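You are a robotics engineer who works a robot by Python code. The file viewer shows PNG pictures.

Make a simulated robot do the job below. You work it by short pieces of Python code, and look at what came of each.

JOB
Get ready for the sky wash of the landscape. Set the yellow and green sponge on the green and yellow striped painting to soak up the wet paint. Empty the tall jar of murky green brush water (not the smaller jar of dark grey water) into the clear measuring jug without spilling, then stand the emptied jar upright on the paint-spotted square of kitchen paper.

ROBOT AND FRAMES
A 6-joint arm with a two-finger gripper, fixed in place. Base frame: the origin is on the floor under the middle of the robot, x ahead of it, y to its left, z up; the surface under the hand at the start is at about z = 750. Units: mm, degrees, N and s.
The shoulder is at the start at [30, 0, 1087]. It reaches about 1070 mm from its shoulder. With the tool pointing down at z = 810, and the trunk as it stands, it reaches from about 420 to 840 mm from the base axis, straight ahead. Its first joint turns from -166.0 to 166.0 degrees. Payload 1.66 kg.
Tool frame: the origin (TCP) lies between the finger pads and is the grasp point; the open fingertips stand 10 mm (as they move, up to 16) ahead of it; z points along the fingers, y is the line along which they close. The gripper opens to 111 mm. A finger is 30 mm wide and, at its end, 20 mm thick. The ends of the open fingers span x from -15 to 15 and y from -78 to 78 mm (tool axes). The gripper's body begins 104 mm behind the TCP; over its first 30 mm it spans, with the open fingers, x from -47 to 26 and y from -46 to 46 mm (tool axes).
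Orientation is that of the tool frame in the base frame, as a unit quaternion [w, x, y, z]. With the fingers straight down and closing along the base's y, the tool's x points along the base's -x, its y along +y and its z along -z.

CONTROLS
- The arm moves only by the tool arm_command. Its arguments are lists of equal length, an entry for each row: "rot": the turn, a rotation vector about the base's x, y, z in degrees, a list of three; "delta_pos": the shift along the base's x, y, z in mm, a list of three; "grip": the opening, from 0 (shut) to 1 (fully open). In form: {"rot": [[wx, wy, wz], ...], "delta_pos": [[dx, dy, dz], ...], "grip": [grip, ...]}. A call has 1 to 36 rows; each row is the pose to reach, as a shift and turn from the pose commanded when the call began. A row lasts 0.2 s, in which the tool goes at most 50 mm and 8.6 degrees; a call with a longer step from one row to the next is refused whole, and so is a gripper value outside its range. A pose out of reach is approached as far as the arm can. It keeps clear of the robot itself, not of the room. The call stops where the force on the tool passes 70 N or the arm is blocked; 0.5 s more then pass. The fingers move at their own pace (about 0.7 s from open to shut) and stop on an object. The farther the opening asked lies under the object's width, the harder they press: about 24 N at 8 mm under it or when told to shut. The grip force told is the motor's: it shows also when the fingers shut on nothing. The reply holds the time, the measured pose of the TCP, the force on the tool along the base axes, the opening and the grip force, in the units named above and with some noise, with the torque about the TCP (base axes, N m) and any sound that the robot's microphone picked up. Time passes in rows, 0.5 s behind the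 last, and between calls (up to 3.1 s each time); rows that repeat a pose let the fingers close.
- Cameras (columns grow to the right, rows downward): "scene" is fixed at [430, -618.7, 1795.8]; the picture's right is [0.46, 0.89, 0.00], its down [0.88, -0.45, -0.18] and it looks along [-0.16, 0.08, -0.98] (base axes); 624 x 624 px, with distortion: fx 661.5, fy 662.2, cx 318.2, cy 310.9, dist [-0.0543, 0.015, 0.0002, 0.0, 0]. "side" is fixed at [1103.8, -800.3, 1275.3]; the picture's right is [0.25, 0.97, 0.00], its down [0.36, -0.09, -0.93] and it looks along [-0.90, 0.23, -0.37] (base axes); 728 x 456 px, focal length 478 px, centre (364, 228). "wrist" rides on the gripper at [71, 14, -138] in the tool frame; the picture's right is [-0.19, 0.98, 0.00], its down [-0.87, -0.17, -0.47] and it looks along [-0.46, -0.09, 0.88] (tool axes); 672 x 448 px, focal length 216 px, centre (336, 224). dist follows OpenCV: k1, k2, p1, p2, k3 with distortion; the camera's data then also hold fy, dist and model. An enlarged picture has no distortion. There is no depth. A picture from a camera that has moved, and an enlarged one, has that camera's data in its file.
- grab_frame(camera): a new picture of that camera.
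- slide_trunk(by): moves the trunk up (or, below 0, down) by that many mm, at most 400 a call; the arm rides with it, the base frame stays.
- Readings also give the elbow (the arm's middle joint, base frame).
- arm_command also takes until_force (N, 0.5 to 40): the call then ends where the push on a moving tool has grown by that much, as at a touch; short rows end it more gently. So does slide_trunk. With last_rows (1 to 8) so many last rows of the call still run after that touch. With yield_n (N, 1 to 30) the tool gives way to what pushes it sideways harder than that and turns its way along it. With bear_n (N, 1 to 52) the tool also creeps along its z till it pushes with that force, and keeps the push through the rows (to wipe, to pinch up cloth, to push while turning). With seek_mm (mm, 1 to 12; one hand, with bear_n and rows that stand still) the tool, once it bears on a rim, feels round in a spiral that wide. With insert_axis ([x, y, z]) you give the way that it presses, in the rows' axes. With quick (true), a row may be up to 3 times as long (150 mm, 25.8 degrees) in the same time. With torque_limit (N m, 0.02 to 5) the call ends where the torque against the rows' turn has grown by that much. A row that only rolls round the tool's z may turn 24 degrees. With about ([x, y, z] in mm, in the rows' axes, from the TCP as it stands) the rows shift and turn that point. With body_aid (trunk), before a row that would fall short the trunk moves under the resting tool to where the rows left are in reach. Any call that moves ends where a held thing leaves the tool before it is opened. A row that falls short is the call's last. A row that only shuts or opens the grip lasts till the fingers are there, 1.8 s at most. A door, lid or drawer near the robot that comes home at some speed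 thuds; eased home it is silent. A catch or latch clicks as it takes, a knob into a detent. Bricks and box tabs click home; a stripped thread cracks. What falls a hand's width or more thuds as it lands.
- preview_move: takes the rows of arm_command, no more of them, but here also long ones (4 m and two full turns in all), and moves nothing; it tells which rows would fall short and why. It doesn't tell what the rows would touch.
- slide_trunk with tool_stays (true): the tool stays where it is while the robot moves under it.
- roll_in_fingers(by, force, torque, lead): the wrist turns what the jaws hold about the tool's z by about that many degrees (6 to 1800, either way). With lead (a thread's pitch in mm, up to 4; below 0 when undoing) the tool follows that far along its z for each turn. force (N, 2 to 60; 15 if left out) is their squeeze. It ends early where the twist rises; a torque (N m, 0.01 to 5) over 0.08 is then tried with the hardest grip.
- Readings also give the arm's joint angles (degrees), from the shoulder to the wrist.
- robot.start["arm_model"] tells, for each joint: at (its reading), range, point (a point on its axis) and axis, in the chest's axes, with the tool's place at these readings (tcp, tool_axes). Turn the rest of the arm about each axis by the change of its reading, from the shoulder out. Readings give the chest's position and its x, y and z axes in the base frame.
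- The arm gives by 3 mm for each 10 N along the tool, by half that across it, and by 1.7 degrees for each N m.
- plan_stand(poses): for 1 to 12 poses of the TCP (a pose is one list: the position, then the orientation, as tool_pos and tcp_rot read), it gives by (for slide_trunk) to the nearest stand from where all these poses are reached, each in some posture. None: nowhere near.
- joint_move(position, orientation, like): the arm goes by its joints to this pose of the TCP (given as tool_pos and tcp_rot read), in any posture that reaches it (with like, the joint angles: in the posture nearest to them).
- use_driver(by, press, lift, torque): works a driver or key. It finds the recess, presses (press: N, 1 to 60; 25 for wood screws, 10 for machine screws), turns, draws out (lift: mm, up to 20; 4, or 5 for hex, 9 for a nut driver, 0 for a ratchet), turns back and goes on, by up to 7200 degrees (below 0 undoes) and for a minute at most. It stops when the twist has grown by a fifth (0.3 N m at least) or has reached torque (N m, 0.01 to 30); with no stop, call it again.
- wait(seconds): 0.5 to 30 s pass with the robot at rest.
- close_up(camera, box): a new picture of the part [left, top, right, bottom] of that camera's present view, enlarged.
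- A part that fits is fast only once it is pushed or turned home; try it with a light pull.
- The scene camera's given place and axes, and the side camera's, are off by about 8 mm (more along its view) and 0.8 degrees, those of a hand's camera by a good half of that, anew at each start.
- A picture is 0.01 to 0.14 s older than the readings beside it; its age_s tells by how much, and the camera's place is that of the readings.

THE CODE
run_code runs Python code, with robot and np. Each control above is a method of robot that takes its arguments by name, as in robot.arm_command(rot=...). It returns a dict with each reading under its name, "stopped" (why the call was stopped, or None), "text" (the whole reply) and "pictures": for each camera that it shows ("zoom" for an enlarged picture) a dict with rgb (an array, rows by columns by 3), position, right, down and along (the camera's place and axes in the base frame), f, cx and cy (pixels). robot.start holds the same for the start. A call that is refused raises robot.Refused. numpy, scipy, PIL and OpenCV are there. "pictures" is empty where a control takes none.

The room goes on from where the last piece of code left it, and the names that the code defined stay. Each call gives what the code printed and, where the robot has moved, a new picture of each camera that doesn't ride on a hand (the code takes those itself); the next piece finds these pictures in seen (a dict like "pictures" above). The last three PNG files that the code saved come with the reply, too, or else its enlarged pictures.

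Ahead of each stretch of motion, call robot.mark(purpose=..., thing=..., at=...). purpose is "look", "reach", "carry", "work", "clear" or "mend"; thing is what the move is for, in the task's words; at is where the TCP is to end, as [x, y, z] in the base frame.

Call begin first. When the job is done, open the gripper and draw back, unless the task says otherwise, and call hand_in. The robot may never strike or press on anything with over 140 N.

Request:
begin()

```text
The code runs in /workdir/runs/start0.
clock: 0.0
tool_pos: [194.6, -437.7, 1260.3]
tcp_rot: [0.0, 0.0, 1.0, 0.0]
wrist_force: [0.8, 0.8, 0.2]
ft_torque: [-0.03, -0.02, -0.01]
opening: 110.6
grip_force: 0.1
joint angles: [69.4, 3.8, 0.0, 81.9, 0.0, 90.0, -69.4]
elbow: [39.0, -23.5, 1458.6]
trunk travel left (down, up): [-85.0, 505.0]
chest position: [-0.6, -0.1, 1087.3]
chest axes: [[1.0, -0.0004, 0.0], [0.0004, 1.0, 0.0], [0.0, 0.0, 1.0]]
at 0 s; pictures: scene, side
```

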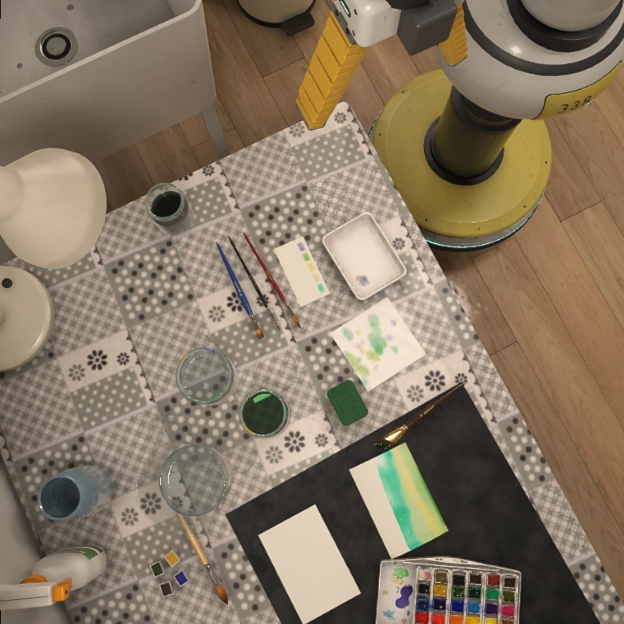

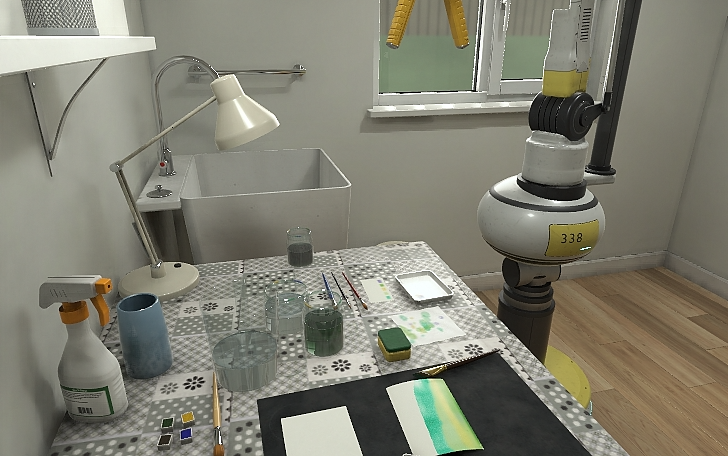

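```python
from PIL import Image
import cv2
s=robot.start
print({k:v for k,v in s.items() if k not in('pictures','text')})
for k,p in s['pictures'].items(): print(k,{a:b for a,b in p.items() if a!='rgb'})
z1=robot.close_up(camera='side',box=[190,255,370,405])['pictures']['zoom']
z2=robot.close_up(camera='scene',box=[130,330,320,530])['pictures']['zoom']
z3=robot.close_up(camera='scene',box=[280,280,480,570])['pictures']['zoom']
for i,z in enumerate((z1,z2,z3)):
    print({a:b for a,b in z.items() if a!='rgb'},z['rgb'].shape); Image.fromarray(z['rgb']).save(f'z{i}.png')
```

```text
{'stopped': None, 'clock': 0.0, 'tool_pos': [194.6, -437.7, 1260.3], 'tcp_rot': [0.0, 0.0, 1.0, 0.0], 'wrist_force': [0.8, 0.8, 0.2], 'ft_torque': [-0.03, -0.02, -0.01], 'opening': 110.6, 'grip_force': 0.1, 'joint angles': [69.4, 3.8, 0.0, 81.9, 0.0, 90.0, -69.4], 'elbow': [39.0, -23.5, 1458.6], 'trunk travel left (down, up)': [-85.0, 505.0], 'chest position': [-0.6, -0.1, 1087.3], 'chest axes': [[1.0, -0.0004, 0.0], [0.0004, 1.0, 0.0], [0.0, 0.0, 1.0]], 'arm_model': {'at': [69.45, 3.8, 0.0, 81.86, -0.01, 90.0, -69.42], 'range': [[-164.0, 164.0], [-52.0, 84.0], [0.0, 0.0], [28.0, 167.0], [-164.0, 164.0], [-115.0, 115.0], [-172.0, 172.0]], 'point': [[30.0, 0.0, -167.5], [30.0, 0.0, 0.0], [32.6, -7.0, 112.1], [38.7, -23.2, 373.6], [158.8, -343.6, 422.5], [193.9, -437.2, 422.5], [193.9, -437.2, 357.5]], 'axis': [[0.0, 0.0, -1.0], [0.0, 0.0, 0.0], [0.0, 0.0, 0.0], [0.0, 0.0, 0.0], [0.3511, -0.9363, 0.0], [0.9363, 0.3511, -0.0001], [-0.0001, -0.0001, -1.0]], 'slides': [False, False, False, False, False, False, False], 'tcp': [193.9, -437.2, 172.7], 'tool_axes': [[-1.0, 0.0004, 0.0001], [0.0004, 1.0, -0.0001], [-0.0001, -0.0001, -1.0]]}}
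scene {'position': array([ 430. , -618.7, 1795.8]), 'right': array([0.4562, 0.8899, 0.    ]), 'down': array([ 0.8755, -0.4489, -0.1787]), 'along': array([-0.1591,  0.0815, -0.9839]), 'f': 661.5, 'cx': 318.2, 'cy': 310.9, 'fy': 662.2, 'dist': array([-0.0543,  0.015 ,  0.0002,  0.    ,  0.    ]), 'model': 'radial', 'age_s': 0.025}
wrist {'position': array([ 121.7, -423.6, 1399.4]), 'right': array([ 0.1904,  0.9817, -0.0015]), 'down': array([ 0.8657, -0.1672,  0.4718]), 'along': array([ 0.463 , -0.0911, -0.8817]), 'f': 216.3, 'cx': 336.0, 'cy': 224.0, 'age_s': 0.043}
side {'position': array([1103.8, -800.3, 1275.3]), 'right': array([0.2514, 0.9679, 0.    ]), 'down': array([ 0.3622, -0.0941, -0.9273]), 'along': array([-0.8976,  0.2331, -0.3742]), 'f': 478.5, 'cx': 364.0, 'cy': 228.0, 'age_s': 0.032}
{'position': array([1103.8, -800.3, 1275.3]), 'right': array([0.2514, 0.9679, 0.    ]), 'down': array([ 0.3622, -0.0941, -0.9273]), 'along': array([-0.8976,  0.2331, -0.3742]), 'f': 1454.7, 'cx': 619.4, 'cy': -82.1, 'age_s': 0.032} (456, 728, 3)
{'position': array([ 430. , -618.7, 1795.8]), 'right': array([0.4562, 0.8899, 0.    ]), 'down': array([ 0.8755, -0.4489, -0.1787]), 'along': array([-0.1591,  0.0815, -0.9839]), 'f': 2043.8, 'cx': 602.6, 'cy': -59.1, 'age_s': 0.025} (624, 624, 3)
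{'position': array([ 430. , -618.7, 1795.8]), 'right': array([0.4562, 0.8899, 0.    ]), 'down': array([ 0.8755, -0.4489, -0.1787]), 'along': array([-0.1591,  0.0815, -0.9839]), 'f': 1410.6, 'cx': 178.5, 'cy': 65.9, 'age_s': 0.025} (624, 624, 3)
at 0 s; pictures: z0.png, z1.png, z2.png
```

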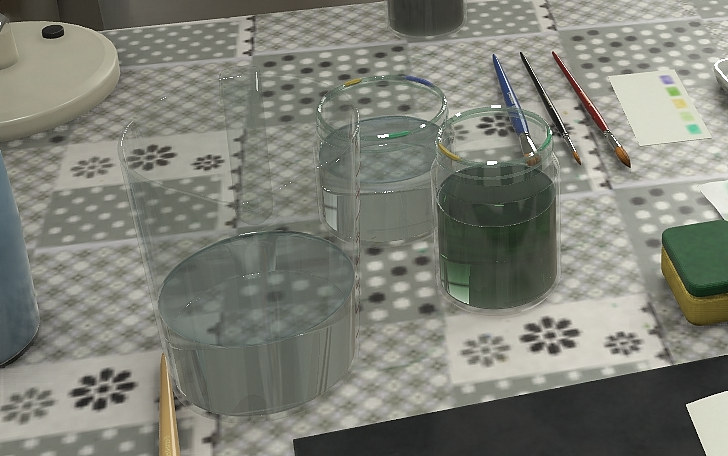

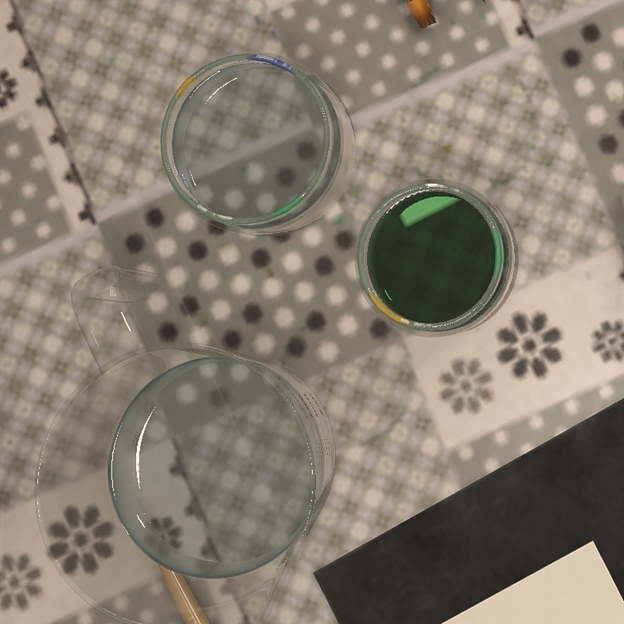

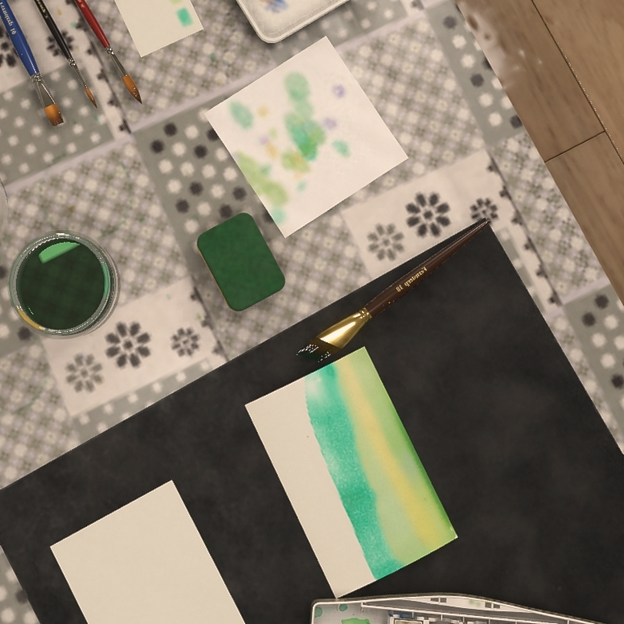

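```python
def ray(p,u,v):
    if 'dist' in p and p['dist'] is not None:
        K=np.array([[p['f'],0,p['cx']],[0,p.get('fy',p['f']),p['cy']],[0,0,1]])
        x,y=cv2.undistortPoints(np.array([[[u,v]]],float),K,np.array(p['dist'],float))[0,0]
    else: x,y=(u-p['cx'])/p['f'],(v-p['cy'])/p['f']
    d=x*np.array(p['right'])+y*np.array(p['down'])+np.array(p['along'])
    return np.array(p['position'],float),d/np.linalg.norm(d)
def onz(p,u,v,z):
    o,d=ray(p,u,v); return o+d*(z-o[2])/d[2]
def proj(p,P):
    P=np.atleast_2d(P)-np.array(p['position'])
    z=P@p['along'];x=P@p['right']/z;y=P@p['down']/z
    if 'dist' in p and p['dist'] is not None:
        k1,k2,p1,p2,k3=p['dist'];r2=x*x+y*y;k=1+k1*r2+k2*r2**2+k3*r2**3
        x,y=x*k+2*p1*x*y+p2*(r2+2*x*x),y*k+p1*(r2+2*y*y)+2*p2*x*y
    return np.c_[p['f']*x+p['cx'],p.get('fy',p['f'])*y+p['cy']]
def tri(obs):
    A=np.zeros((3,3));b=np.zeros(3);R=[ray(*o) for o in obs]
    for o,d in R:
        M=np.eye(3)-np.outer(d,d);A+=M;b+=M@o
    P=np.linalg.solve(A,b)
    return P.round(1),[round(float(np.linalg.norm(np.cross(P-o,d))),1) for o,d in R]
def zoom(cam,box,name=None):
    z=robot.close_up(camera=cam,box=box)['pictures']['zoom']
    if name: Image.fromarray(z['rgb']).save(name)
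    return z
z4=zoom('side',[355,295,505,389],'a.png')
z5=zoom('scene',[125,405,255,545],'b.png')
z6=zoom('side',[245,330,515,456],'c.png')
Image.fromarray(s['pictures']['wrist']['rgb']).save('/workdir/runs/start0/w0.jpg')
```

```text
at 0 s; pictures: a.png, b.png, c.png
```

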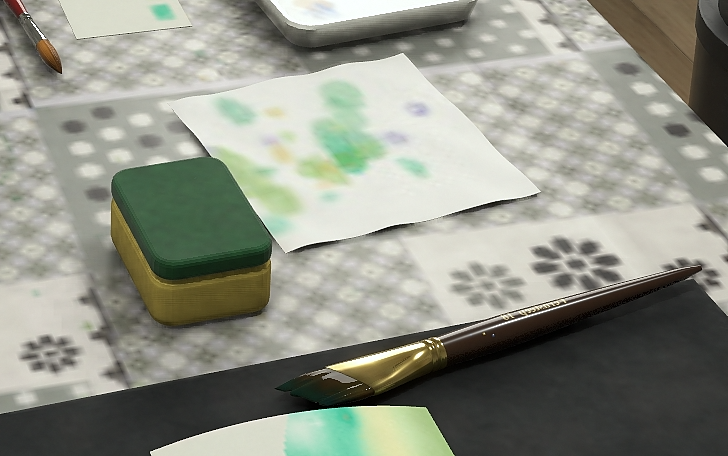

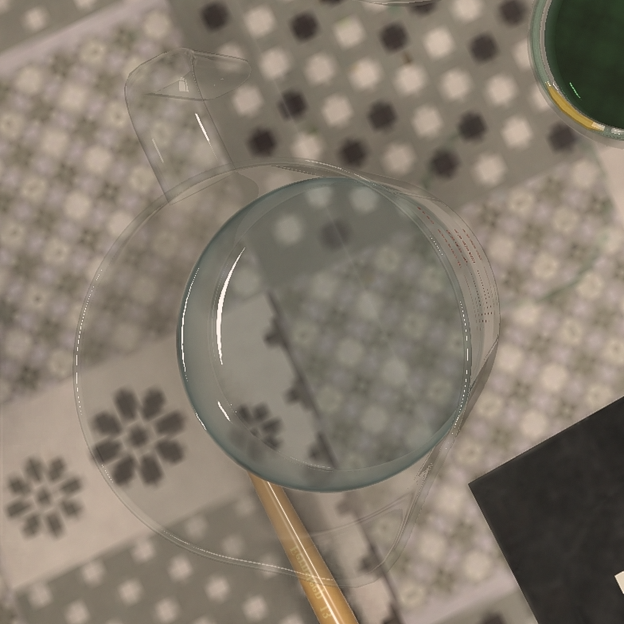

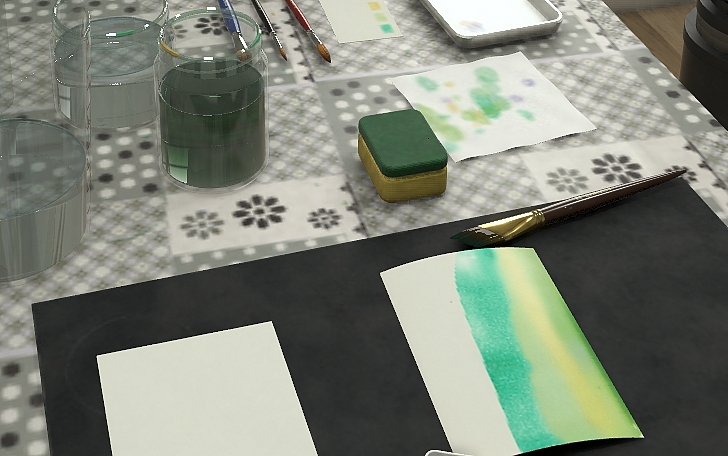

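View /workdir/runs/start0/w0.jpg

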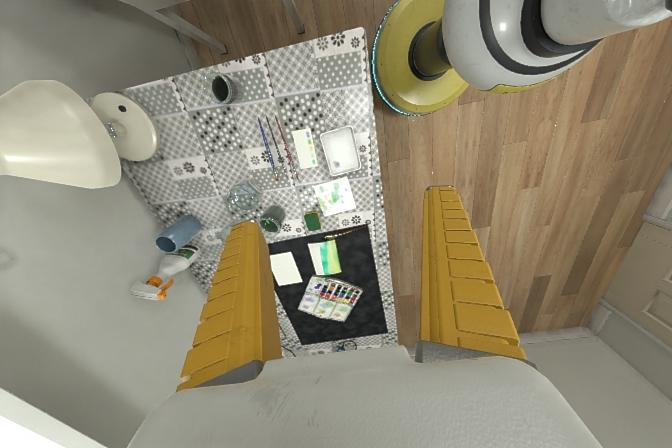

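```python
print('paper')
for a,b in [((206,113),(172,101)),((326,36),(402,53)),((408,157),(541,191)),((286,238),(286,251))]:
    print(tri([(z3,*a),(z4,*b)]),onz(z3,*a,750).round(),onz(z4,*b,750).round())
print('painting')
for a,b in [((245,406),(380,272)),((364,347),(533,248)),((457,537),(644,436)),((51,547),(97,355)),((172,481),(272,321))]:
    print(tri([(z3,*a),(z6,*b)]),onz(z3,*a,750).round(),onz(z6,*b,750).round())
print(onz(z3,337,598,750))
print('mat',tri([(z2,314,572),(z6,32,303)]))
print('red tip',tri([(z3,141,103),(z4,61,73)]))
print('sponge',tri([(z3,241,261),(z4,190,210)]))
print('jar rim',tri([(z2,434,256),(z1,495,137)]))
print('clean rim',tri([(z2,248,140),(z1,382,106)]))
zw=zoom('wrist',[215,160,375,290],'a.png')
z7=zoom('side',[285,278,365,362],'b.png')
z8=zoom('side',[180,265,300,400],'c.png')
```

```text
paper
(array([ 300. , -532.2,  739.5]), [3.1, 3.1]) [ 302. -530.  750.] [ 315. -540.  750.]
(array([ 289.1, -423.2,  740. ]), [2.9, 2.9]) [ 291. -422.  750.] [ 304. -433.  750.]
(array([ 399.3, -411. ,  739.4]), [1.8, 1.8]) [ 400. -411.  750.] [ 413. -421.  750.]
(array([ 410.8, -521.9,  739. ]), [2.7, 2.7]) [ 412. -520.  750.] [ 424. -530.  750.]
painting
(array([ 504.9, -605.3,  739.6]), [2.3, 2.3]) [ 505. -603.  750.] [ 516. -611.  750.]
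(array([ 507.5, -507.2,  739.4]), [1.6, 1.6]) [ 507. -507.  750.] [ 519. -515.  750.]
(array([ 656.3, -510.3,  737.9]), [0.4, 0.4]) [ 654. -511.  750.] [ 666. -517.  750.]
(array([ 528.9, -776.5,  738. ]), [3.9, 3.9]) [ 528. -771.  750.] [ 541. -781.  750.]
(array([ 527.8, -677.1,  738.4]), [2.7, 2.7]) [ 527. -674.  750.] [ 539. -682.  750.]
[ 651.24695859 -606.60338576  750.        ]
mat (array([ 477.2, -809.2,  737.3]), [4.3, 4.3])
red tip (array([ 271.2, -572.9,  742.2]), [3.4, 3.4])
sponge (array([ 411. , -561.1,  764.7]), [2.7, 2.7])
jar rim (array([ 370.7, -680.6,  838.8]), [4.2, 4.2])
clean rim (array([ 279.8, -737.4,  817.7]), [4.8, 4.8])
at 0 s; pictures: a.png, b.png, c.png
```

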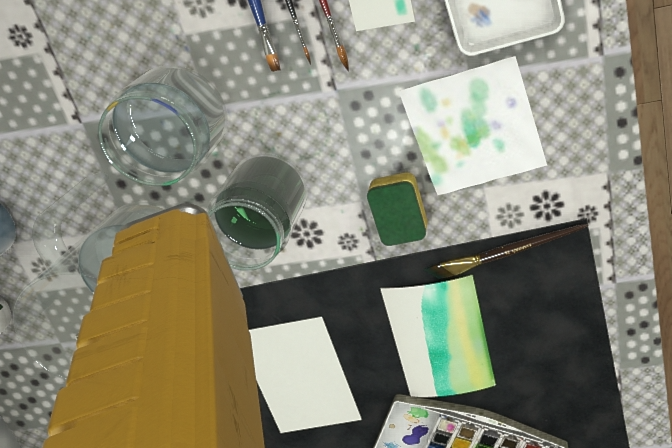

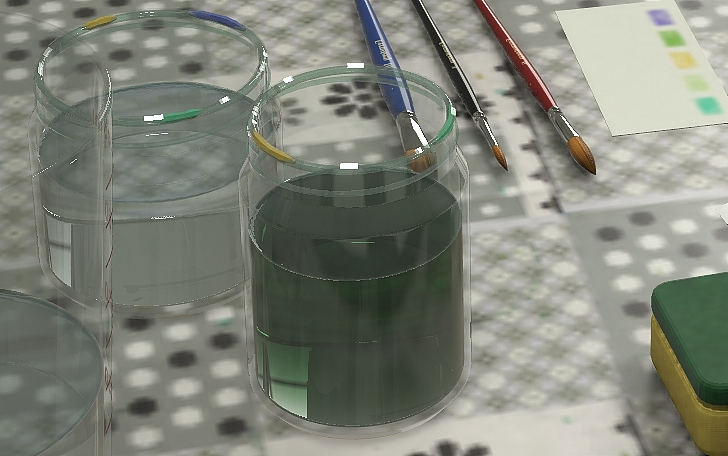

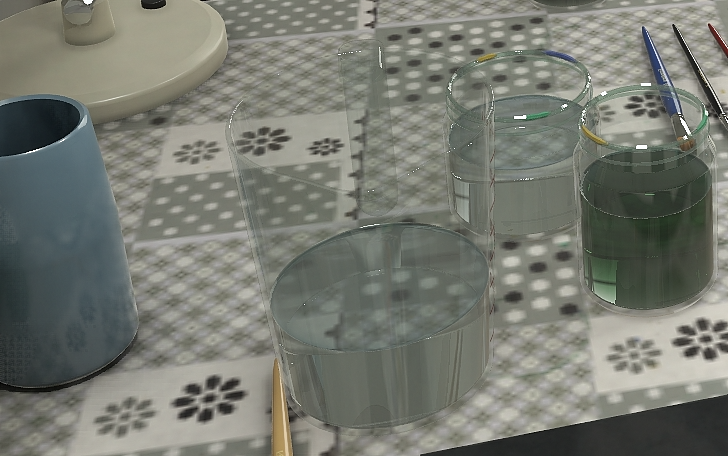

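```python
from scipy.spatial.transform import Rotation as Rot
from scipy.optimize import least_squares
for p,c in [(z1,'side'),(z2,'scene'),(z3,'scene'),(z4,'side'),(z5,'scene'),(z6,'side'),(z7,'side'),(z8,'side'),(zw,'wrist')]+[(s['pictures'][k],k) for k in s['pictures']]: p['cam']=c
def zoom(cam,box,name=None):
    z=robot.close_up(camera=cam,box=box)['pictures']['zoom']; z['cam']=cam
    if name: Image.fromarray(z['rgb']).save(name)
    return z
CAL={'scene':np.zeros(6),'side':np.zeros(6),'wrist':np.zeros(6)}
def cor(p,cal=None):
    c=(cal or CAL)[p['cam']]
    M=np.c_[p['right'],p['down'],p['along']]
    M2=M@Rot.from_rotvec(np.radians(c[3:])).as_matrix()
    q=dict(p); q['position']=np.array(p['position'])+M@c[:3]; q['right'],q['down'],q['along']=M2.T
    return q
PTS={ # name: (height above table or None, obs)
'k1':(1,[(z3,206,113),(z4,172,101),(zw,401.5,89)]),
'k2':(1,[(z3,326,36),(z4,402,53),(zw,515.5,56.5)]),
'k3':(1,[(z3,408,157),(z4,541,191),(zw,547,166)]),
'k4':(1,[(z3,286,238),(z4,286,251),(zw,437.5,194.5)]),
'p1':(None,[(z3,245,406),(z6,380,272),(zw,381,288)]),
'p2':(None,[(z3,364,347),(z6,533,248),(zw,472,275)]),
'p3':(None,[(z3,457,537),(z6,644,436),(zw,495.5,385)]),
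'w1':(2,[(z3,51,547),(z6,97,355)]),
'w2':(2,[(z3,172,481),(z6,272,321),(zw,323,317)]),
'mat':(1,[(z2,314,572),(z6,32,303),(z5,469,484)]),
'red':(None,[(z3,141,103),(z4,61,73),(zw,347,70)]),
'jar':(None,[(z2,434,256),(z7,352,116),(zw,249,235)]),
'clean':(None,[(z2,248,140),(z7,152,66),(zw,148,141)]),
'sponge':(None,[(z3,241,261),(z4,190,210),(zw,396.5,214)]),
}
FIX=[] # (P, sigma, pic,u,v)
def bundle(zs=3,z0=750):
    names=list(PTS); X0=[tri([(cor(p),u,v) for p,u,v in PTS[n][1]])[0] for n in names]
    def res(x):
        cal={k:x[6*i:6*i+6] for i,k in enumerate(CAL)}; r=[]; cache={}
        def C(p):
            if id(p) not in cache: cache[id(p)]=cor(p,cal)
            return cache[id(p)]
        for k in cal:
            sg=np.array([4.5,4.5,7,.46,.46,.46])*(0.55 if k=='wrist' else 1); r+=list(cal[k]/sg)
        r.append((x[18]-z0)/zs)
        for i,n in enumerate(names):
            P=x[19+3*i:22+3*i];h,obs=PTS[n]
            if h is not None: r.append((P[2]-x[18]-h)/1.0)
            for p,u,v in obs:
                d=np.linalg.norm(P-p['position']); r+=list((proj(C(p),P)[0]-(u,v))*d/p['f']/0.8)
        for P,sg,p,u,v in FIX:
            d=np.linalg.norm(P-p['position']); r+=list((proj(C(p),P)[0]-(u,v))*d/p['f']/sg)
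        return np.array(r)
    x0=np.r_[np.concatenate(list(CAL.values())),z0,np.ravel(X0)]
    o=least_squares(res,x0,loss='soft_l1',f_scale=2)
    for i,k in enumerate(CAL): CAL[k]=o.x[6*i:6*i+6]; print(k,CAL[k].round(2))
    print('table',o.x[18].round(1),'cost',o.cost, 'max',np.abs(o.fun).max())
    W={n:o.x[19+3*i:22+3*i] for i,n in enumerate(names)}
    for n in W: print(n,W[n].round(1))
    return W
W=bundle()
z9=zoom('side',[370,0,490,75],'a.png')
z10=zoom('scene',[285,0,485,140],'b.png')
```

```text
scene [-0.16  1.79 -1.78 -0.73  0.07 -0.32]
side [ 3.14  3.17  3.31  0.22  0.1  -0.07]
wrist [-0.67 -0.29 -1.7  -0.02 -0.22  0.17]
table 750.9 cost 20.089030043047543 max 5.063351955535521
k1 [ 316.2 -535.5  751.3]
k2 [ 305.7 -428.8  752.1]
k3 [ 414.8 -417.2  752.3]
k4 [ 425.8 -525.9  751.6]
p1 [ 519.2 -607.5  752.9]
p2 [ 521.5 -511.4  752.8]
p3 [ 668.4 -514.6  753.2]
w1 [ 543.9 -775.3  753. ]
w2 [ 542.5 -677.8  752.8]
mat [ 493.  -807.5  752. ]
red [ 288.5 -576.4  754.7]
jar [ 385.8 -680.5  848.8]
clean [ 295.9 -737.8  827.1]
sponge [ 426.2 -564.4  776.7]
at 0 s; pictures: a.png, b.png
```

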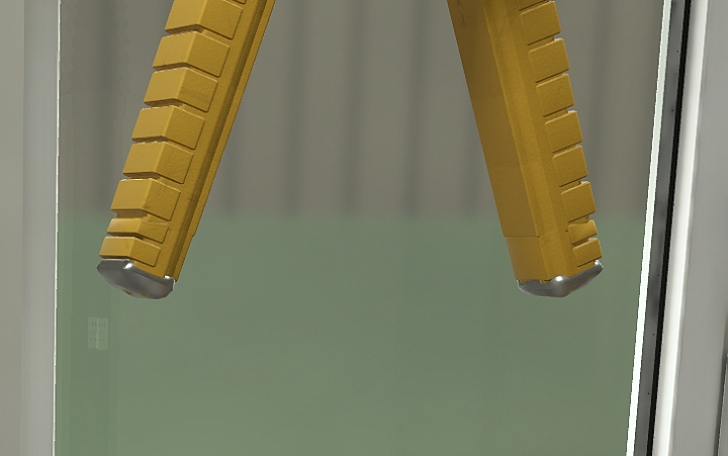

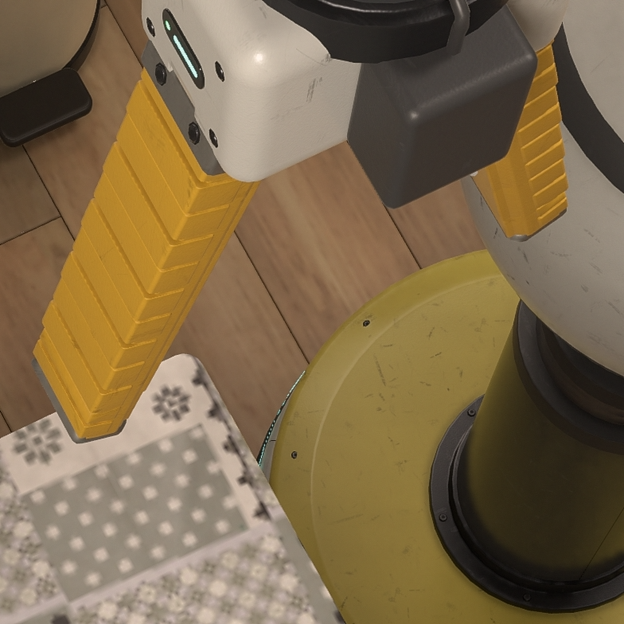

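```python
T0=np.array(s['tool_pos'])
for sy in(-1,1):
  for x,y,z in [(15,78,0),(15,58,-10),(-15,78,0),(-15,58,-10)]:
    P=T0+[x,sy*y,z]; print(sy,x,y,proj(cor(z9),P).round(),proj(cor(z10),P).round())
def circ(c,r,n=360):
    a=np.linspace(0,2*np.pi,n,endpoint=False); return np.array(c)+np.c_[r*np.cos(a),r*np.sin(a),0*a]
def fitc(obs,x0,z=None):
    def res(x):
        r=[]
        for p,uv in obs:
            q=proj(cor(p),circ([x[0],x[1],x[2] if z is None else z],x[3],3000))
            for u in uv: r.append(np.linalg.norm(q-u,axis=1).min()*np.linalg.norm(x[:3]-p['position'])/p['f'])
        return r
    o=least_squares(res,x0,diff_step=1e-4);return o.x.round(1),np.round(o.fun,1)
print('jug rim',fitc([(z5,[(74,370),(90,287),(165,198),(270,162),(370,185),(440,255),(470,350),(110,487),(200,552)]),(z8,[(226,127),(243,96),(494,95),(245,160),(480,132)])],[420,-850,890,56]))
print('jug water',fitc([(z5,[(178,340),(335,177),(325,491),(230,215),(215,445),(420,460)]),(z8,[(271,305),(390,223),(490,270),(350,350),(300,255),(450,326)])],[420,-850,800,52]))
print('jar rim',fitc([(z2,[(362,256),(434,184),(506,256),(434,329)]),(z7,[(247,113),(352,63),(457,115),(350,170)]),(zw,[(214,232),(284,236),(250,269)])],[385,-680,848,34]))
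print('jar water',fitc([(z2,[(369,258),(434,325)]),(z7,[(249,222),(355,167),(463,218),(350,280)])],[385,-680,818,34]))
print('clean rim',fitc([(z2,[(161,140),(248,53),(335,140),(248,228)]),(z7,[(35,75),(160,8),(270,62),(150,125)])],[296,-738,827,40]))
def over(p,curves,name):
    im=np.ascontiguousarray(p['rgb'].copy())
    for c in curves:
        for u,v in proj(cor(p),c):
            if abs(u)<5000 and abs(v)<5000: cv2.circle(im,(int(round(u)),int(round(v))),1,(255,0,0),-1)
    Image.fromarray(im).save(name)
print('sponge',[onz(cor(z3),*a,777).round(1) for a in [(193,236),(247,209),(289,285),(236,314)]])
print('p4',onz(cor(z3),337,598,753))
S=s['pictures']
print('lamp',tri([(cor(S['scene']),52,208),(cor(S['side']),248,137)]),tri([(cor(S['scene']),0,190),(cor(S['side']),226,78)]))
print('blue',tri([(cor(S['scene']),60,498),(cor(S['side']),138,302),(cor(S['wrist']),167,243)]))
print('spray',tri([(cor(S['scene']),62,590),(cor(S['side']),103,286)]))
```

```text
-1 15 78 [[118. 264.]] [[ 72. 456.]]
-1 15 58 [[180. 299.]] [[135. 441.]]
-1 -15 78 [[ 89. 262.]] [[ 25. 366.]]
-1 -15 58 [[149. 297.]] [[ 88. 354.]]
1 15 78 [[594. 263.]] [[559. 224.]]
1 15 58 [[532. 297.]] [[491. 272.]]
1 -15 78 [[552. 262.]] [[509. 139.]]
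1 -15 58 [[492. 295.]] [[442. 187.]]
jug rim (array([ 425.8, -819.3,  895.4,   59.4]), array([0.4, 0.7, 0.2, 0.5, 0.5, 0.9, 0.1, 0.5, 0.9, 0.2, 0.2, 0.8, 0.5,
       1.3]))
jug water (array([ 425.5, -818.9,  800.2,   51.3]), array([0.1, 0.6, 0.2, 0.8, 1.1, 0. , 0.4, 0.4, 0.4, 0.6, 0.6, 0.2]))
jar rim (array([ 386.3, -679.9,  849.5,   32.3]), array([1.7, 0.4, 0.3, 0.7, 4. , 1.3, 1.5, 0.1, 6.5, 0.8, 0.5]))
jar water (array([ 383.7, -681.4,  809.3,   33.9]), array([1.2, 0.3, 1.4, 0.2, 0.2, 0.1]))
clean rim (array([ 296.4, -737. ,  827.9,   41. ]), array([0. , 0.4, 0.3, 0.3, 0.5, 0.3, 0.8, 0.3]))
sponge [array([ 394.6, -586.8,  777. ]), array([ 395. , -543.3,  777. ]), array([ 456.7, -541.4,  777. ]), array([ 457.7, -584.5,  777. ])]
p4 [ 666.10214299 -610.4113834   753.        ]
lamp (array([  81. , -780. , 1078.1]), [1.3, 1.3]) (array([  95.9, -802.5, 1194.3]), [8.5, 8.5])
blue (array([ 364.6, -977.8,  874.4]), [1.6, 1.4, 2.1])
spray (array([ 472.8, -988. ,  963.3]), [1.6, 1.6])
at 0 s; pictures: none, as the robot has not moved
```

```python
def fitc(obs,x0,z=None):
    C=[(cor(p),uv) for p,uv in obs]
    def res(x):
        r=[]
        for p,uv in C:
            q=proj(p,circ([x[0],x[1],x[2] if z is None else z],x[3],720))
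            for u in uv:
                i=np.linalg.norm(q-u,axis=1).argmin(); t=q[(i+1)%720]-q[i-1]; t/=np.linalg.norm(t); d=np.array(u)-q[i]
                r.append((t[0]*d[1]-t[1]*d[0])*np.linalg.norm(x[:3]-p['position'])/p['f'])
        return r
    o=least_squares(res,x0);return o.x.round(1),np.round(o.fun,1)
print('jar rim',fitc([(z2,[(362,256),(434,184),(506,256),(434,329)]),(z7,[(247,113),(352,63),(457,115),(350,170)]),(zw,[(214,232),(284,236),(250,269)])],[385,-680,848,34]))
print('jar water',fitc([(z2,[(369,258),(434,325)]),(z7,[(249,222),(355,167),(463,218),(350,280)])],[385,-680,818,34]))
print('jug rim',fitc([(z5,[(74,370),(90,287),(165,198),(270,162),(370,185),(440,255),(470,350),(110,487),(200,552)]),(z8,[(226,127),(243,96),(494,95),(245,160),(480,132)])],[420,-850,890,56]))
J=[385.6,-680.5]
cs=[circ(J+[849],34,60),circ(J+[828],37,60),circ(J+[755],37,60),circ([425.8,-819.3,895],59.4,80),circ([425.8,-819.3,751],50,80)]
over(z7,cs,'a.png');over(z8,cs,'b.png');over(z2,cs,'c.png')
```

```text
jar rim (array([ 386.3, -679.9,  849.5,   32.3]), array([ 1.7,  0.4, -0.3,  0.7,  4. ,  1.3, -1.5,  0. , -6.5,  0.8,  0.5]))
jar water (array([ 383.7, -681.4,  809.3,   33.9]), array([-1.2, -0.3,  1.4, -0.2,  0.2, -0.1]))
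jug rim (array([ 425.8, -819.4,  895.4,   59.4]), array([ 0.4,  0.7, -0.2, -0.5, -0.5, -0.9,  0. ,  0.5, -0.9, -0.2,  0.2,
        0.8, -0.5,  1.3]))
at 0 s; pictures: a.png, b.png, c.png
```

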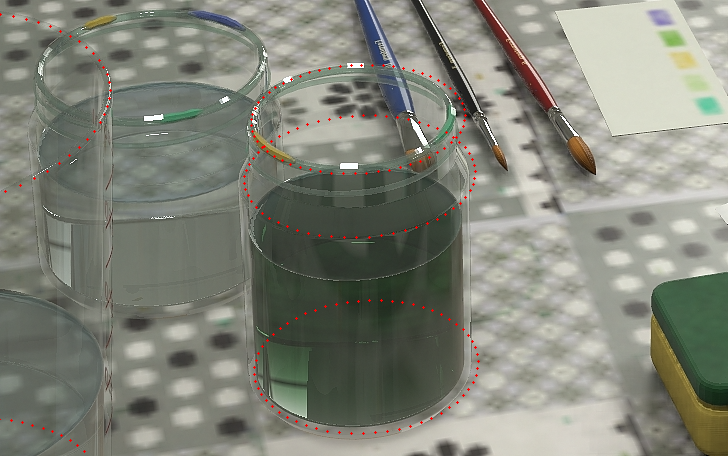

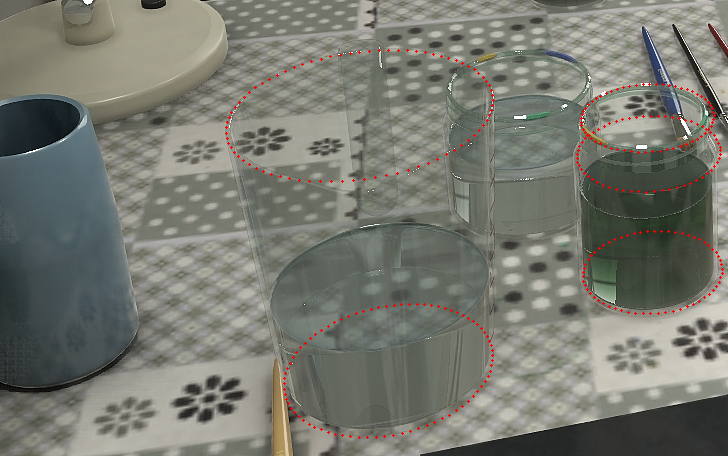

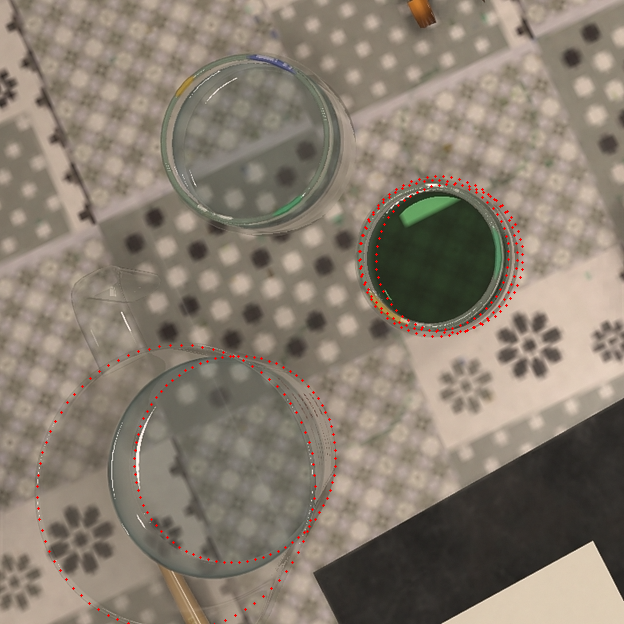

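```python
AM=s['arm_model'];q0=np.array(AM['at']);PT=np.array(AM['point']);AX=np.array(AM['axis'])
AX[1]=AX[3]=AX[5]
RNG=np.array(AM['range'])
def fk(q,cz=1087.3,full=False):
    R=np.eye(3);t=np.zeros(3);pts=[]
    for i in range(7):
        pts.append(R@PT[i]+t+[-.6,-.1,cz])
        if i==2: continue
        Ri=Rot.from_rotvec(AX[i]/np.linalg.norm(AX[i])*np.radians(q[i]-q0[i])).as_matrix()
        t=t+R@(PT[i]-Ri@PT[i]);R=R@Ri
    p=R@AM['tcp']+t+[-.6,-.1,cz];M=R@np.array(AM['tool_axes']).T
    return (p,M,np.array(pts)) if full else (p,M)
IDX=[0,1,3,4,5,6]
def ik(p,M,qi,cz=1087.3):
    def res(x):
        q=np.zeros(7);q[IDX]=x;a,b=fk(q,cz)
        return np.r_[a-p,300*Rot.from_matrix(b@M.T).as_rotvec(),1e-3*(x-qi[IDX])]
    o=least_squares(res,qi[IDX],method='lm');q=np.zeros(7);q[IDX]=o.x;return q,np.linalg.norm(o.fun[:6])
def Q(M):
    x,y,z,w=Rot.from_matrix(M).as_quat();return [w,x,y,z]
def Mq(q): return Rot.from_quat([q[1],q[2],q[3],q[0]]).as_matrix()
def side(az,inc,up=1):
    a,i=np.radians([az,inc]);z=np.array([np.cos(a)*np.cos(i),np.sin(a)*np.cos(i),-np.sin(i)])
    x=up*np.array([np.cos(a)*np.sin(i),np.sin(a)*np.sin(i),np.cos(i)]);return np.c_[x,np.cross(z,x),z]
def Rz(a): return Rot.from_euler('z',a,degrees=True).as_matrix()
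def Ry(a): return Rot.from_euler('y',a,degrees=True).as_matrix()
def interp(A,B,n):
    rv=Rot.from_matrix(B[1]@A[1].T).as_rotvec()
    return [(np.array(A[0])+(np.array(B[0])-A[0])*t,Rot.from_rotvec(rv*t).as_matrix()@A[1]) for t in np.linspace(0,1,n+1)[1:]]
def follow(path,q):
    out=[]
    for p,M in path:
        q,e=ik(p,M,q);out.append(np.r_[q,e])
    return np.array(out)
MD=Mq(s['tcp_rot'])
np.set_printoptions(suppress=True,linewidth=150)
A=(np.array([594,-551,830.]),MD)
qa=follow(interp((T0,MD),A,6),q0)[-1];print(qa.round())
QG={}
for up in (1,-1):
  for inc in (25,35,45):
    o=follow(interp(A,([385.5,-681.5,806],side(-112,inc,up)),15),qa[:7]);QG[up,inc]=o[-1,:7];print(up,inc,o[-1].round(),'minJ5',np.abs(o[:,5]).min().round())
r=robot.preview_move(rot=[[0,0,0]]*2,delta_pos=[list(np.array([426,-564,771])-T0),list(np.array([594,-551,775])-T0)],grip=[.6,.6]);print(r['text'])
```

```text
[ 44.  73.   0.  33.  -0.  69. -44.   0.]
1 25 [ 47.  66.   0.  73. -94.  55. -41.   0.] minJ5 55.0
1 35 [ 49.  63.   0.  73. -83.  48. -51.   0.] minJ5 48.0
1 45 [ 51.  61.   0.  71. -69.  42. -65.   0.] minJ5 42.0
-1 25 [ 47.  66.   0.  73. -94.  55. 139.   0.] minJ5 23.0
-1 35 [ 49.  63.   0.  73. -83.  47. 129.   0.] minJ5 26.0
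-1 45 [ 51.  61.   0.  71. -69.  42. 115.   0.] minJ5 29.0
every row is in reach
at 0 s; pictures: scene, side
```

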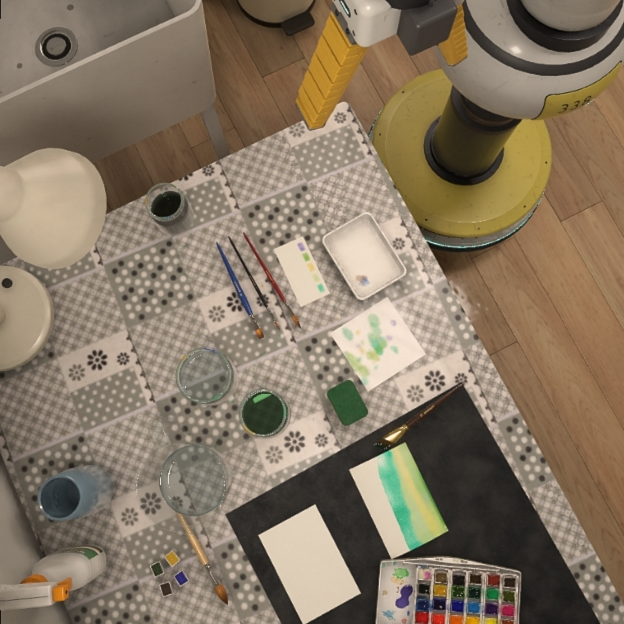

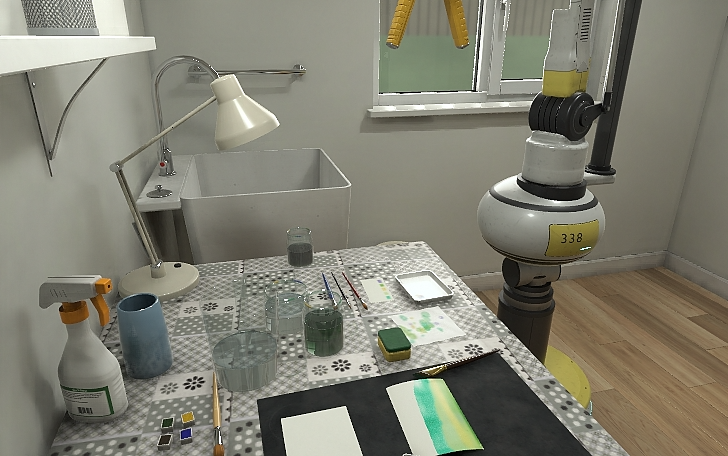

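```python
from scipy.ndimage import gaussian_filter1d
CMD={'p':T0.copy(),'M':MD.copy(),'g':1.0}
def plan(wps,v=40,w=7,blend=0.0,ramp=3):
    # wps: (p,M,g); returns rows (p,M,g), eased, corners blended
    P=[CMD['p']];Ms=[CMD['M']];G=[CMD['g']]
    for p,M,g in wps:
        P.append(np.array(p,float));Ms.append(Ms[-1] if M is None else M);G.append(G[-1] if g is None else g)
    L=[max(np.linalg.norm(P[i+1]-P[i])/v,np.degrees(Rot.from_matrix(Ms[i+1]@Ms[i].T).magnitude())/w,1e-3) for i in range(len(wps))]
    Sx=np.r_[0,np.cumsum(L)];N=1001;u=np.linspace(0,Sx[-1],N)
    from scipy.spatial.transform import Slerp
    qs=Slerp(Sx,Rot.from_matrix(np.array(Ms)))(np.clip(u,0,Sx[-1])).as_quat()
    for i in range(1,N):
        if qs[i]@qs[i-1]<0: qs[i]*=-1
    X=np.c_[np.array([np.interp(u,Sx,np.array(P)[:,k]) for k in range(3)]).T,qs,np.interp(u,Sx,G)]
    if blend>0:
        Xe=np.r_[2*X[0]-X[:0:-1],X,2*X[-1]-X[-2::-1]]
        X=gaussian_filter1d(Xe,blend/(u[1]),axis=0)[N-1:2*N-1]
    n=int(np.ceil(Sx[-1]))
    while True:
        k=np.arange(n);sp=np.minimum(1,np.minimum(k+1,n-k)/(ramp+1))
        if sp.sum()>=Sx[-1]:break
        n+=1
    t=np.cumsum(sp)/sp.sum()*Sx[-1]
    Y=np.array([np.interp(t,u,X[:,k]) for k in range(8)]).T
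    return [(y[:3],Rot.from_quat(y[3:7]).as_matrix(),float(np.clip(y[7],0,1))) for y in Y]
def args(rows):
    return dict(rot=[np.degrees(Rot.from_matrix(M@CMD['M'].T).as_rotvec()).tolist() for p,M,g in rows],delta_pos=[(np.array(p)-CMD['p']).tolist() for p,M,g in rows],grip=[g for p,M,g in rows])
def run(rows,**kw):
    global last
    for i in range(0,len(rows),36):
        ch=rows[i:i+36];last=r=robot.arm_command(**args(ch),**kw)
        CMD.update(p=np.array(ch[-1][0],float),M=ch[-1][1],g=ch[-1][2])
        if r['stopped']:
            CMD.update(p=np.array(r['tool_pos']),M=Mq(r['tcp_rot']));break
    print(r['text']);print('err',(np.array(r['tool_pos'])-CMD['p']).round(1),np.degrees(Rot.from_matrix(Mq(r['tcp_rot'])@CMD['M'].T).as_rotvec()).round(2))
    return r
def grab(cam,name=None):
    z=robot.grab_frame(camera=cam)['pictures'][cam];z['cam']=cam
    if name: Image.fromarray(z['rgb']).save(name)
    return z
MS=Rz(1.5)@MD
robot.mark(purpose='reach',thing='yellow and green sponge',at=[426,-564,771])
rows=plan([([426,-564,900],MS,.7),([426,-564,835],MS,.7)],blend=.8);print(len(rows))
r=run(rows)
print(fk(np.array(r['joint angles']),r['chest position'][2])[0])
w1=grab('wrist','a.png')
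w1a=zoom('wrist',[240,70,480,230],'b.png')
w1b=zoom('wrist',[0,60,300,290],'c.png')
```

```text
16
clock: 3.6
tool_pos: [425.2, -563.6, 832.6]
tcp_rot: [0.001, -0.011, 1.0, 0.0]
wrist_force: [0.0, -0.4, 0.5]
ft_torque: [0.02, 0.03, -0.01]
opening: 78.4
grip_force: 0.8
joint angles: [54.9, 56.7, 0.0, 127.2, 0.0, 90.0, -56.2]
elbow: [210.8, -257.1, 1293.5]
joints allow a turn about the tool's z of: [220.0, -110.0]
trunk travel left (down, up): [-85.0, 505.0]
chest position: [-0.5, -0.2, 1087.3]
chest axes: [[1.0, 0.0, -0.0001], [0.0, 1.0, 0.0001], [0.0001, -0.0001, 1.0]]
err [-0.8  0.4 -2.4] [ 0.   -0.11 -0.24]
[ 58.54645192 -41.62119135 884.11335437]
at 4 s; pictures: scene, side, a.png, b.png, c.png
```

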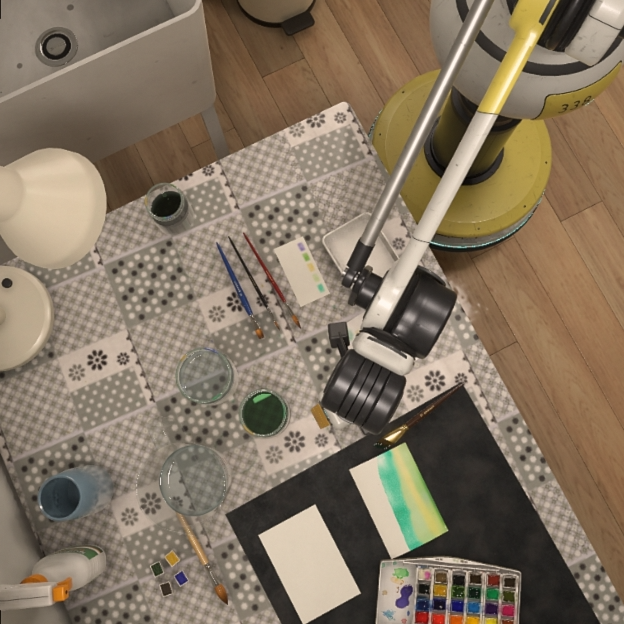

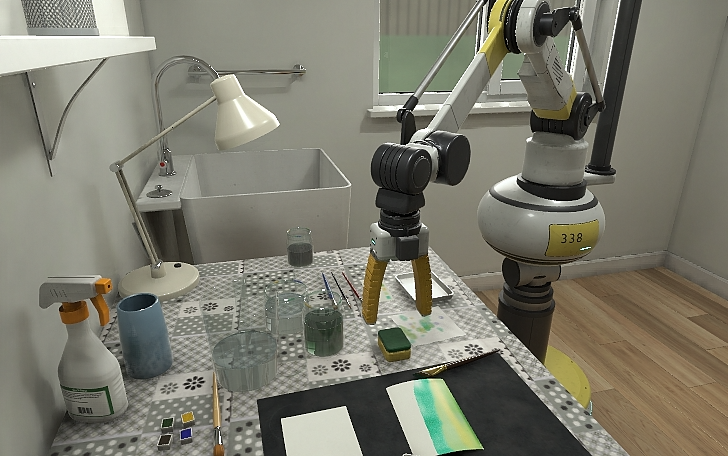

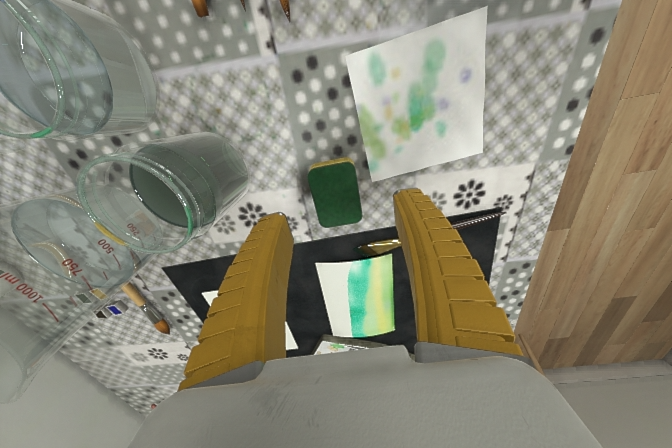

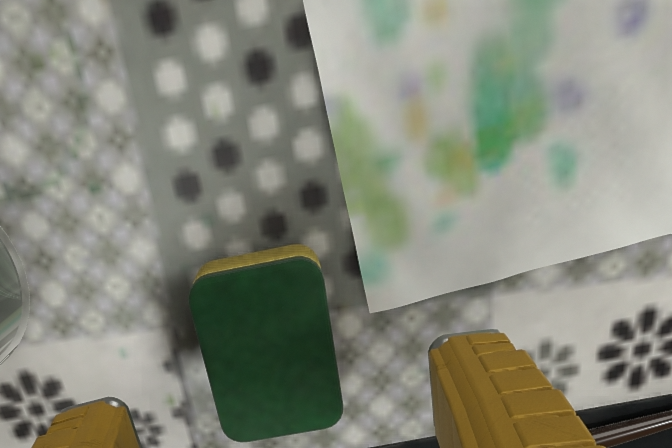

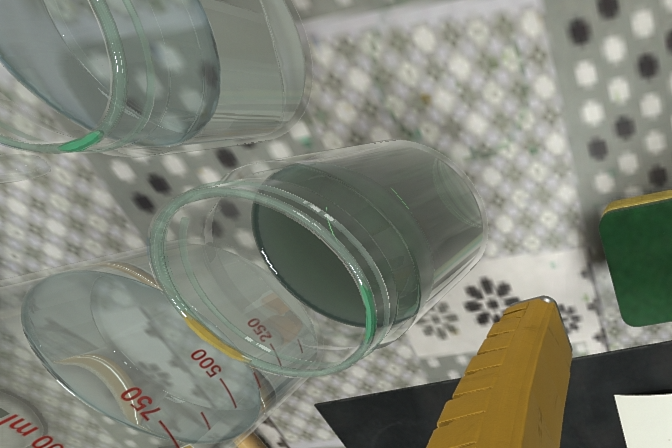

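```python
def fk(q,cz=1087.3,full=False):
    a=np.radians(q);R1=Rz(-q[0])
    el=np.array([374.4*np.sin(a[1]),0,374.4*np.cos(a[1])]);w0=el+[345.6*np.sin(a[3]),0,345.6*np.cos(a[3])];w=w0+[100,0,0]
    M=R1@Rot.from_euler('XYX',[q[4],q[5],q[6]],degrees=True).as_matrix()@np.array([[0,0,1],[0,1,0],[-1,0,0]])
    o=np.array([29.5,0,cz]);pts=np.array([o+R1@k for k in(el,w0,w)]);p=pts[2]+M[:,2]*249.8
    return (p,M,pts) if full else (p,M)
print(fk(r['joint angles']),fk(q0))
PTS['k1'][1].append((w1,346,53));PTS['k2'][1].append((w1,487,6));PTS['k3'][1].append((w1,484,155));PTS['k4'][1].append((w1a,370,313))
PTS['p1'][1].append((w1,315.5,262));PTS['p2'][1].append((w1,393,252.5));PTS['p3'][1].append((w1,395,329));PTS['mat'][1].append((w1b,314,403))
PTS['sponge'][1].append((w1a,268,353));PTS['red'][1].append((w1,289,22))
PTS['p4']=(None,[(z3,337,598),(w1,333,338)])
PTS.pop('jar')
W=bundle(zs=5)
JR=[(z2,[(362,256),(434,184),(503,256),(434,329)]),(z7,[(247,113),(352,63),(457,115),(350,170)]),(w1b,[(149,245),(215,183),(300,208),(375,320),(300,376),(200,337),(352,258),(166,203)])]
print('jar rim',fitc(JR,[385,-680,848,34]))
print([onz(cor(w1a),*a,W['sponge'][2]).round(1) for a in [(206,365),(333,340),(255,265),(287,435)]])
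print(cor(w1)['position'])
```

```text
(array([ 425.22264856, -563.05637548,  834.10468896]), array([[-0.99974261, -0.02268733,  0.        ],
       [-0.02268733,  0.99974261, -0.        ],
       [-0.        , -0.        , -1.        ]])) (array([ 193.36348201, -437.23376142, 1260.01119469]), array([[-0.99999985,  0.00052359, -0.00016343],
       [ 0.0005236 ,  0.99999986, -0.00006127],
       [ 0.00016339, -0.00006135, -0.99999998]]))
scene [-0.7   2.65 -4.13 -0.7   0.03 -0.45]
side [ 2.39  1.46  0.15  0.15  0.03 -0.23]
wrist [-0.32 -0.87 -1.66 -0.09 -0.3   0.04]
table 751.3 cost 23.28105592205305 max 2.815780446307746
k1 [ 315.7 -537.1  751.7]
k2 [ 305.6 -429.9  752.5]
k3 [ 415.5 -417.9  753.5]
k4 [ 426.  -526.9  752.1]
p1 [ 519.5 -608.4  752.9]
p2 [ 521.4 -511.6  752.9]
p3 [ 668.6 -514.7  753.1]
w1 [ 544.9 -776.7  753.2]
w2 [ 543.2 -678.8  753.1]
mat [ 493.9 -809.1  752.1]
red [ 289.1 -578.1  754.8]
clean [ 296.4 -739.5  827.2]
sponge [ 426.3 -565.5  777. ]
p4 [ 665.5 -611.5  759. ]
jar rim (array([ 386.3, -683.6,  851.1,   33.1]), array([-1.5,  0.1, -0.1, -0.6,  1.1, -0.1, -0.2,  0.6, -0.2,  0.6,  0.9, -0.4,  0. ,  1.5, -0.2, -0.7]))
[array([ 426.9, -587.8,  777. ]), array([ 425.3, -543.2,  777. ]), array([ 395.9, -564.8,  777. ]), array([ 459. , -564.4,  777. ])]
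[ 352.32077083 -551.85527854  973.05342551]
at 4 s; pictures: none, as the robot has not moved
```

```python
robot.mark(purpose='reach',thing='yellow and green sponge',at=[427,-565.3,772])
rows=plan([([427,-565.3,772],MS,.62)],v=22,ramp=2)
rows+=[(rows[-1][0],MS,.335)]
r=run(rows)
w2=grab('wrist','a.png');zz=zoom('side',[340,290,460,380],'b.png')
```

```text
clock: 5.7
tool_pos: [425.0, -564.7, 771.3]
tcp_rot: [0.001, -0.011, 1.0, 0.0]
wrist_force: [-0.7, -0.6, 0.3]
ft_torque: [0.01, 0.01, 0.0]
opening: 38.9
grip_force: 3.4
joint angles: [55.0, 63.3, 0.0, 132.6, 0.0, 90.0, -56.3]
elbow: [223.2, -273.5, 1254.6]
joints allow a turn about the tool's z of: [220.0, -110.0]
trunk travel left (down, up): [-85.0, 505.0]
chest position: [-0.6, -0.1, 1087.3]
chest axes: [[1.0, 0.0, 0.0], [0.0, 1.0, 0.0], [0.0, 0.0, 1.0]]
err [-2.   0.6 -0.7] [ 0.   -0.11 -0.24]
at 6 s; pictures: scene, side, a.png, b.png
```

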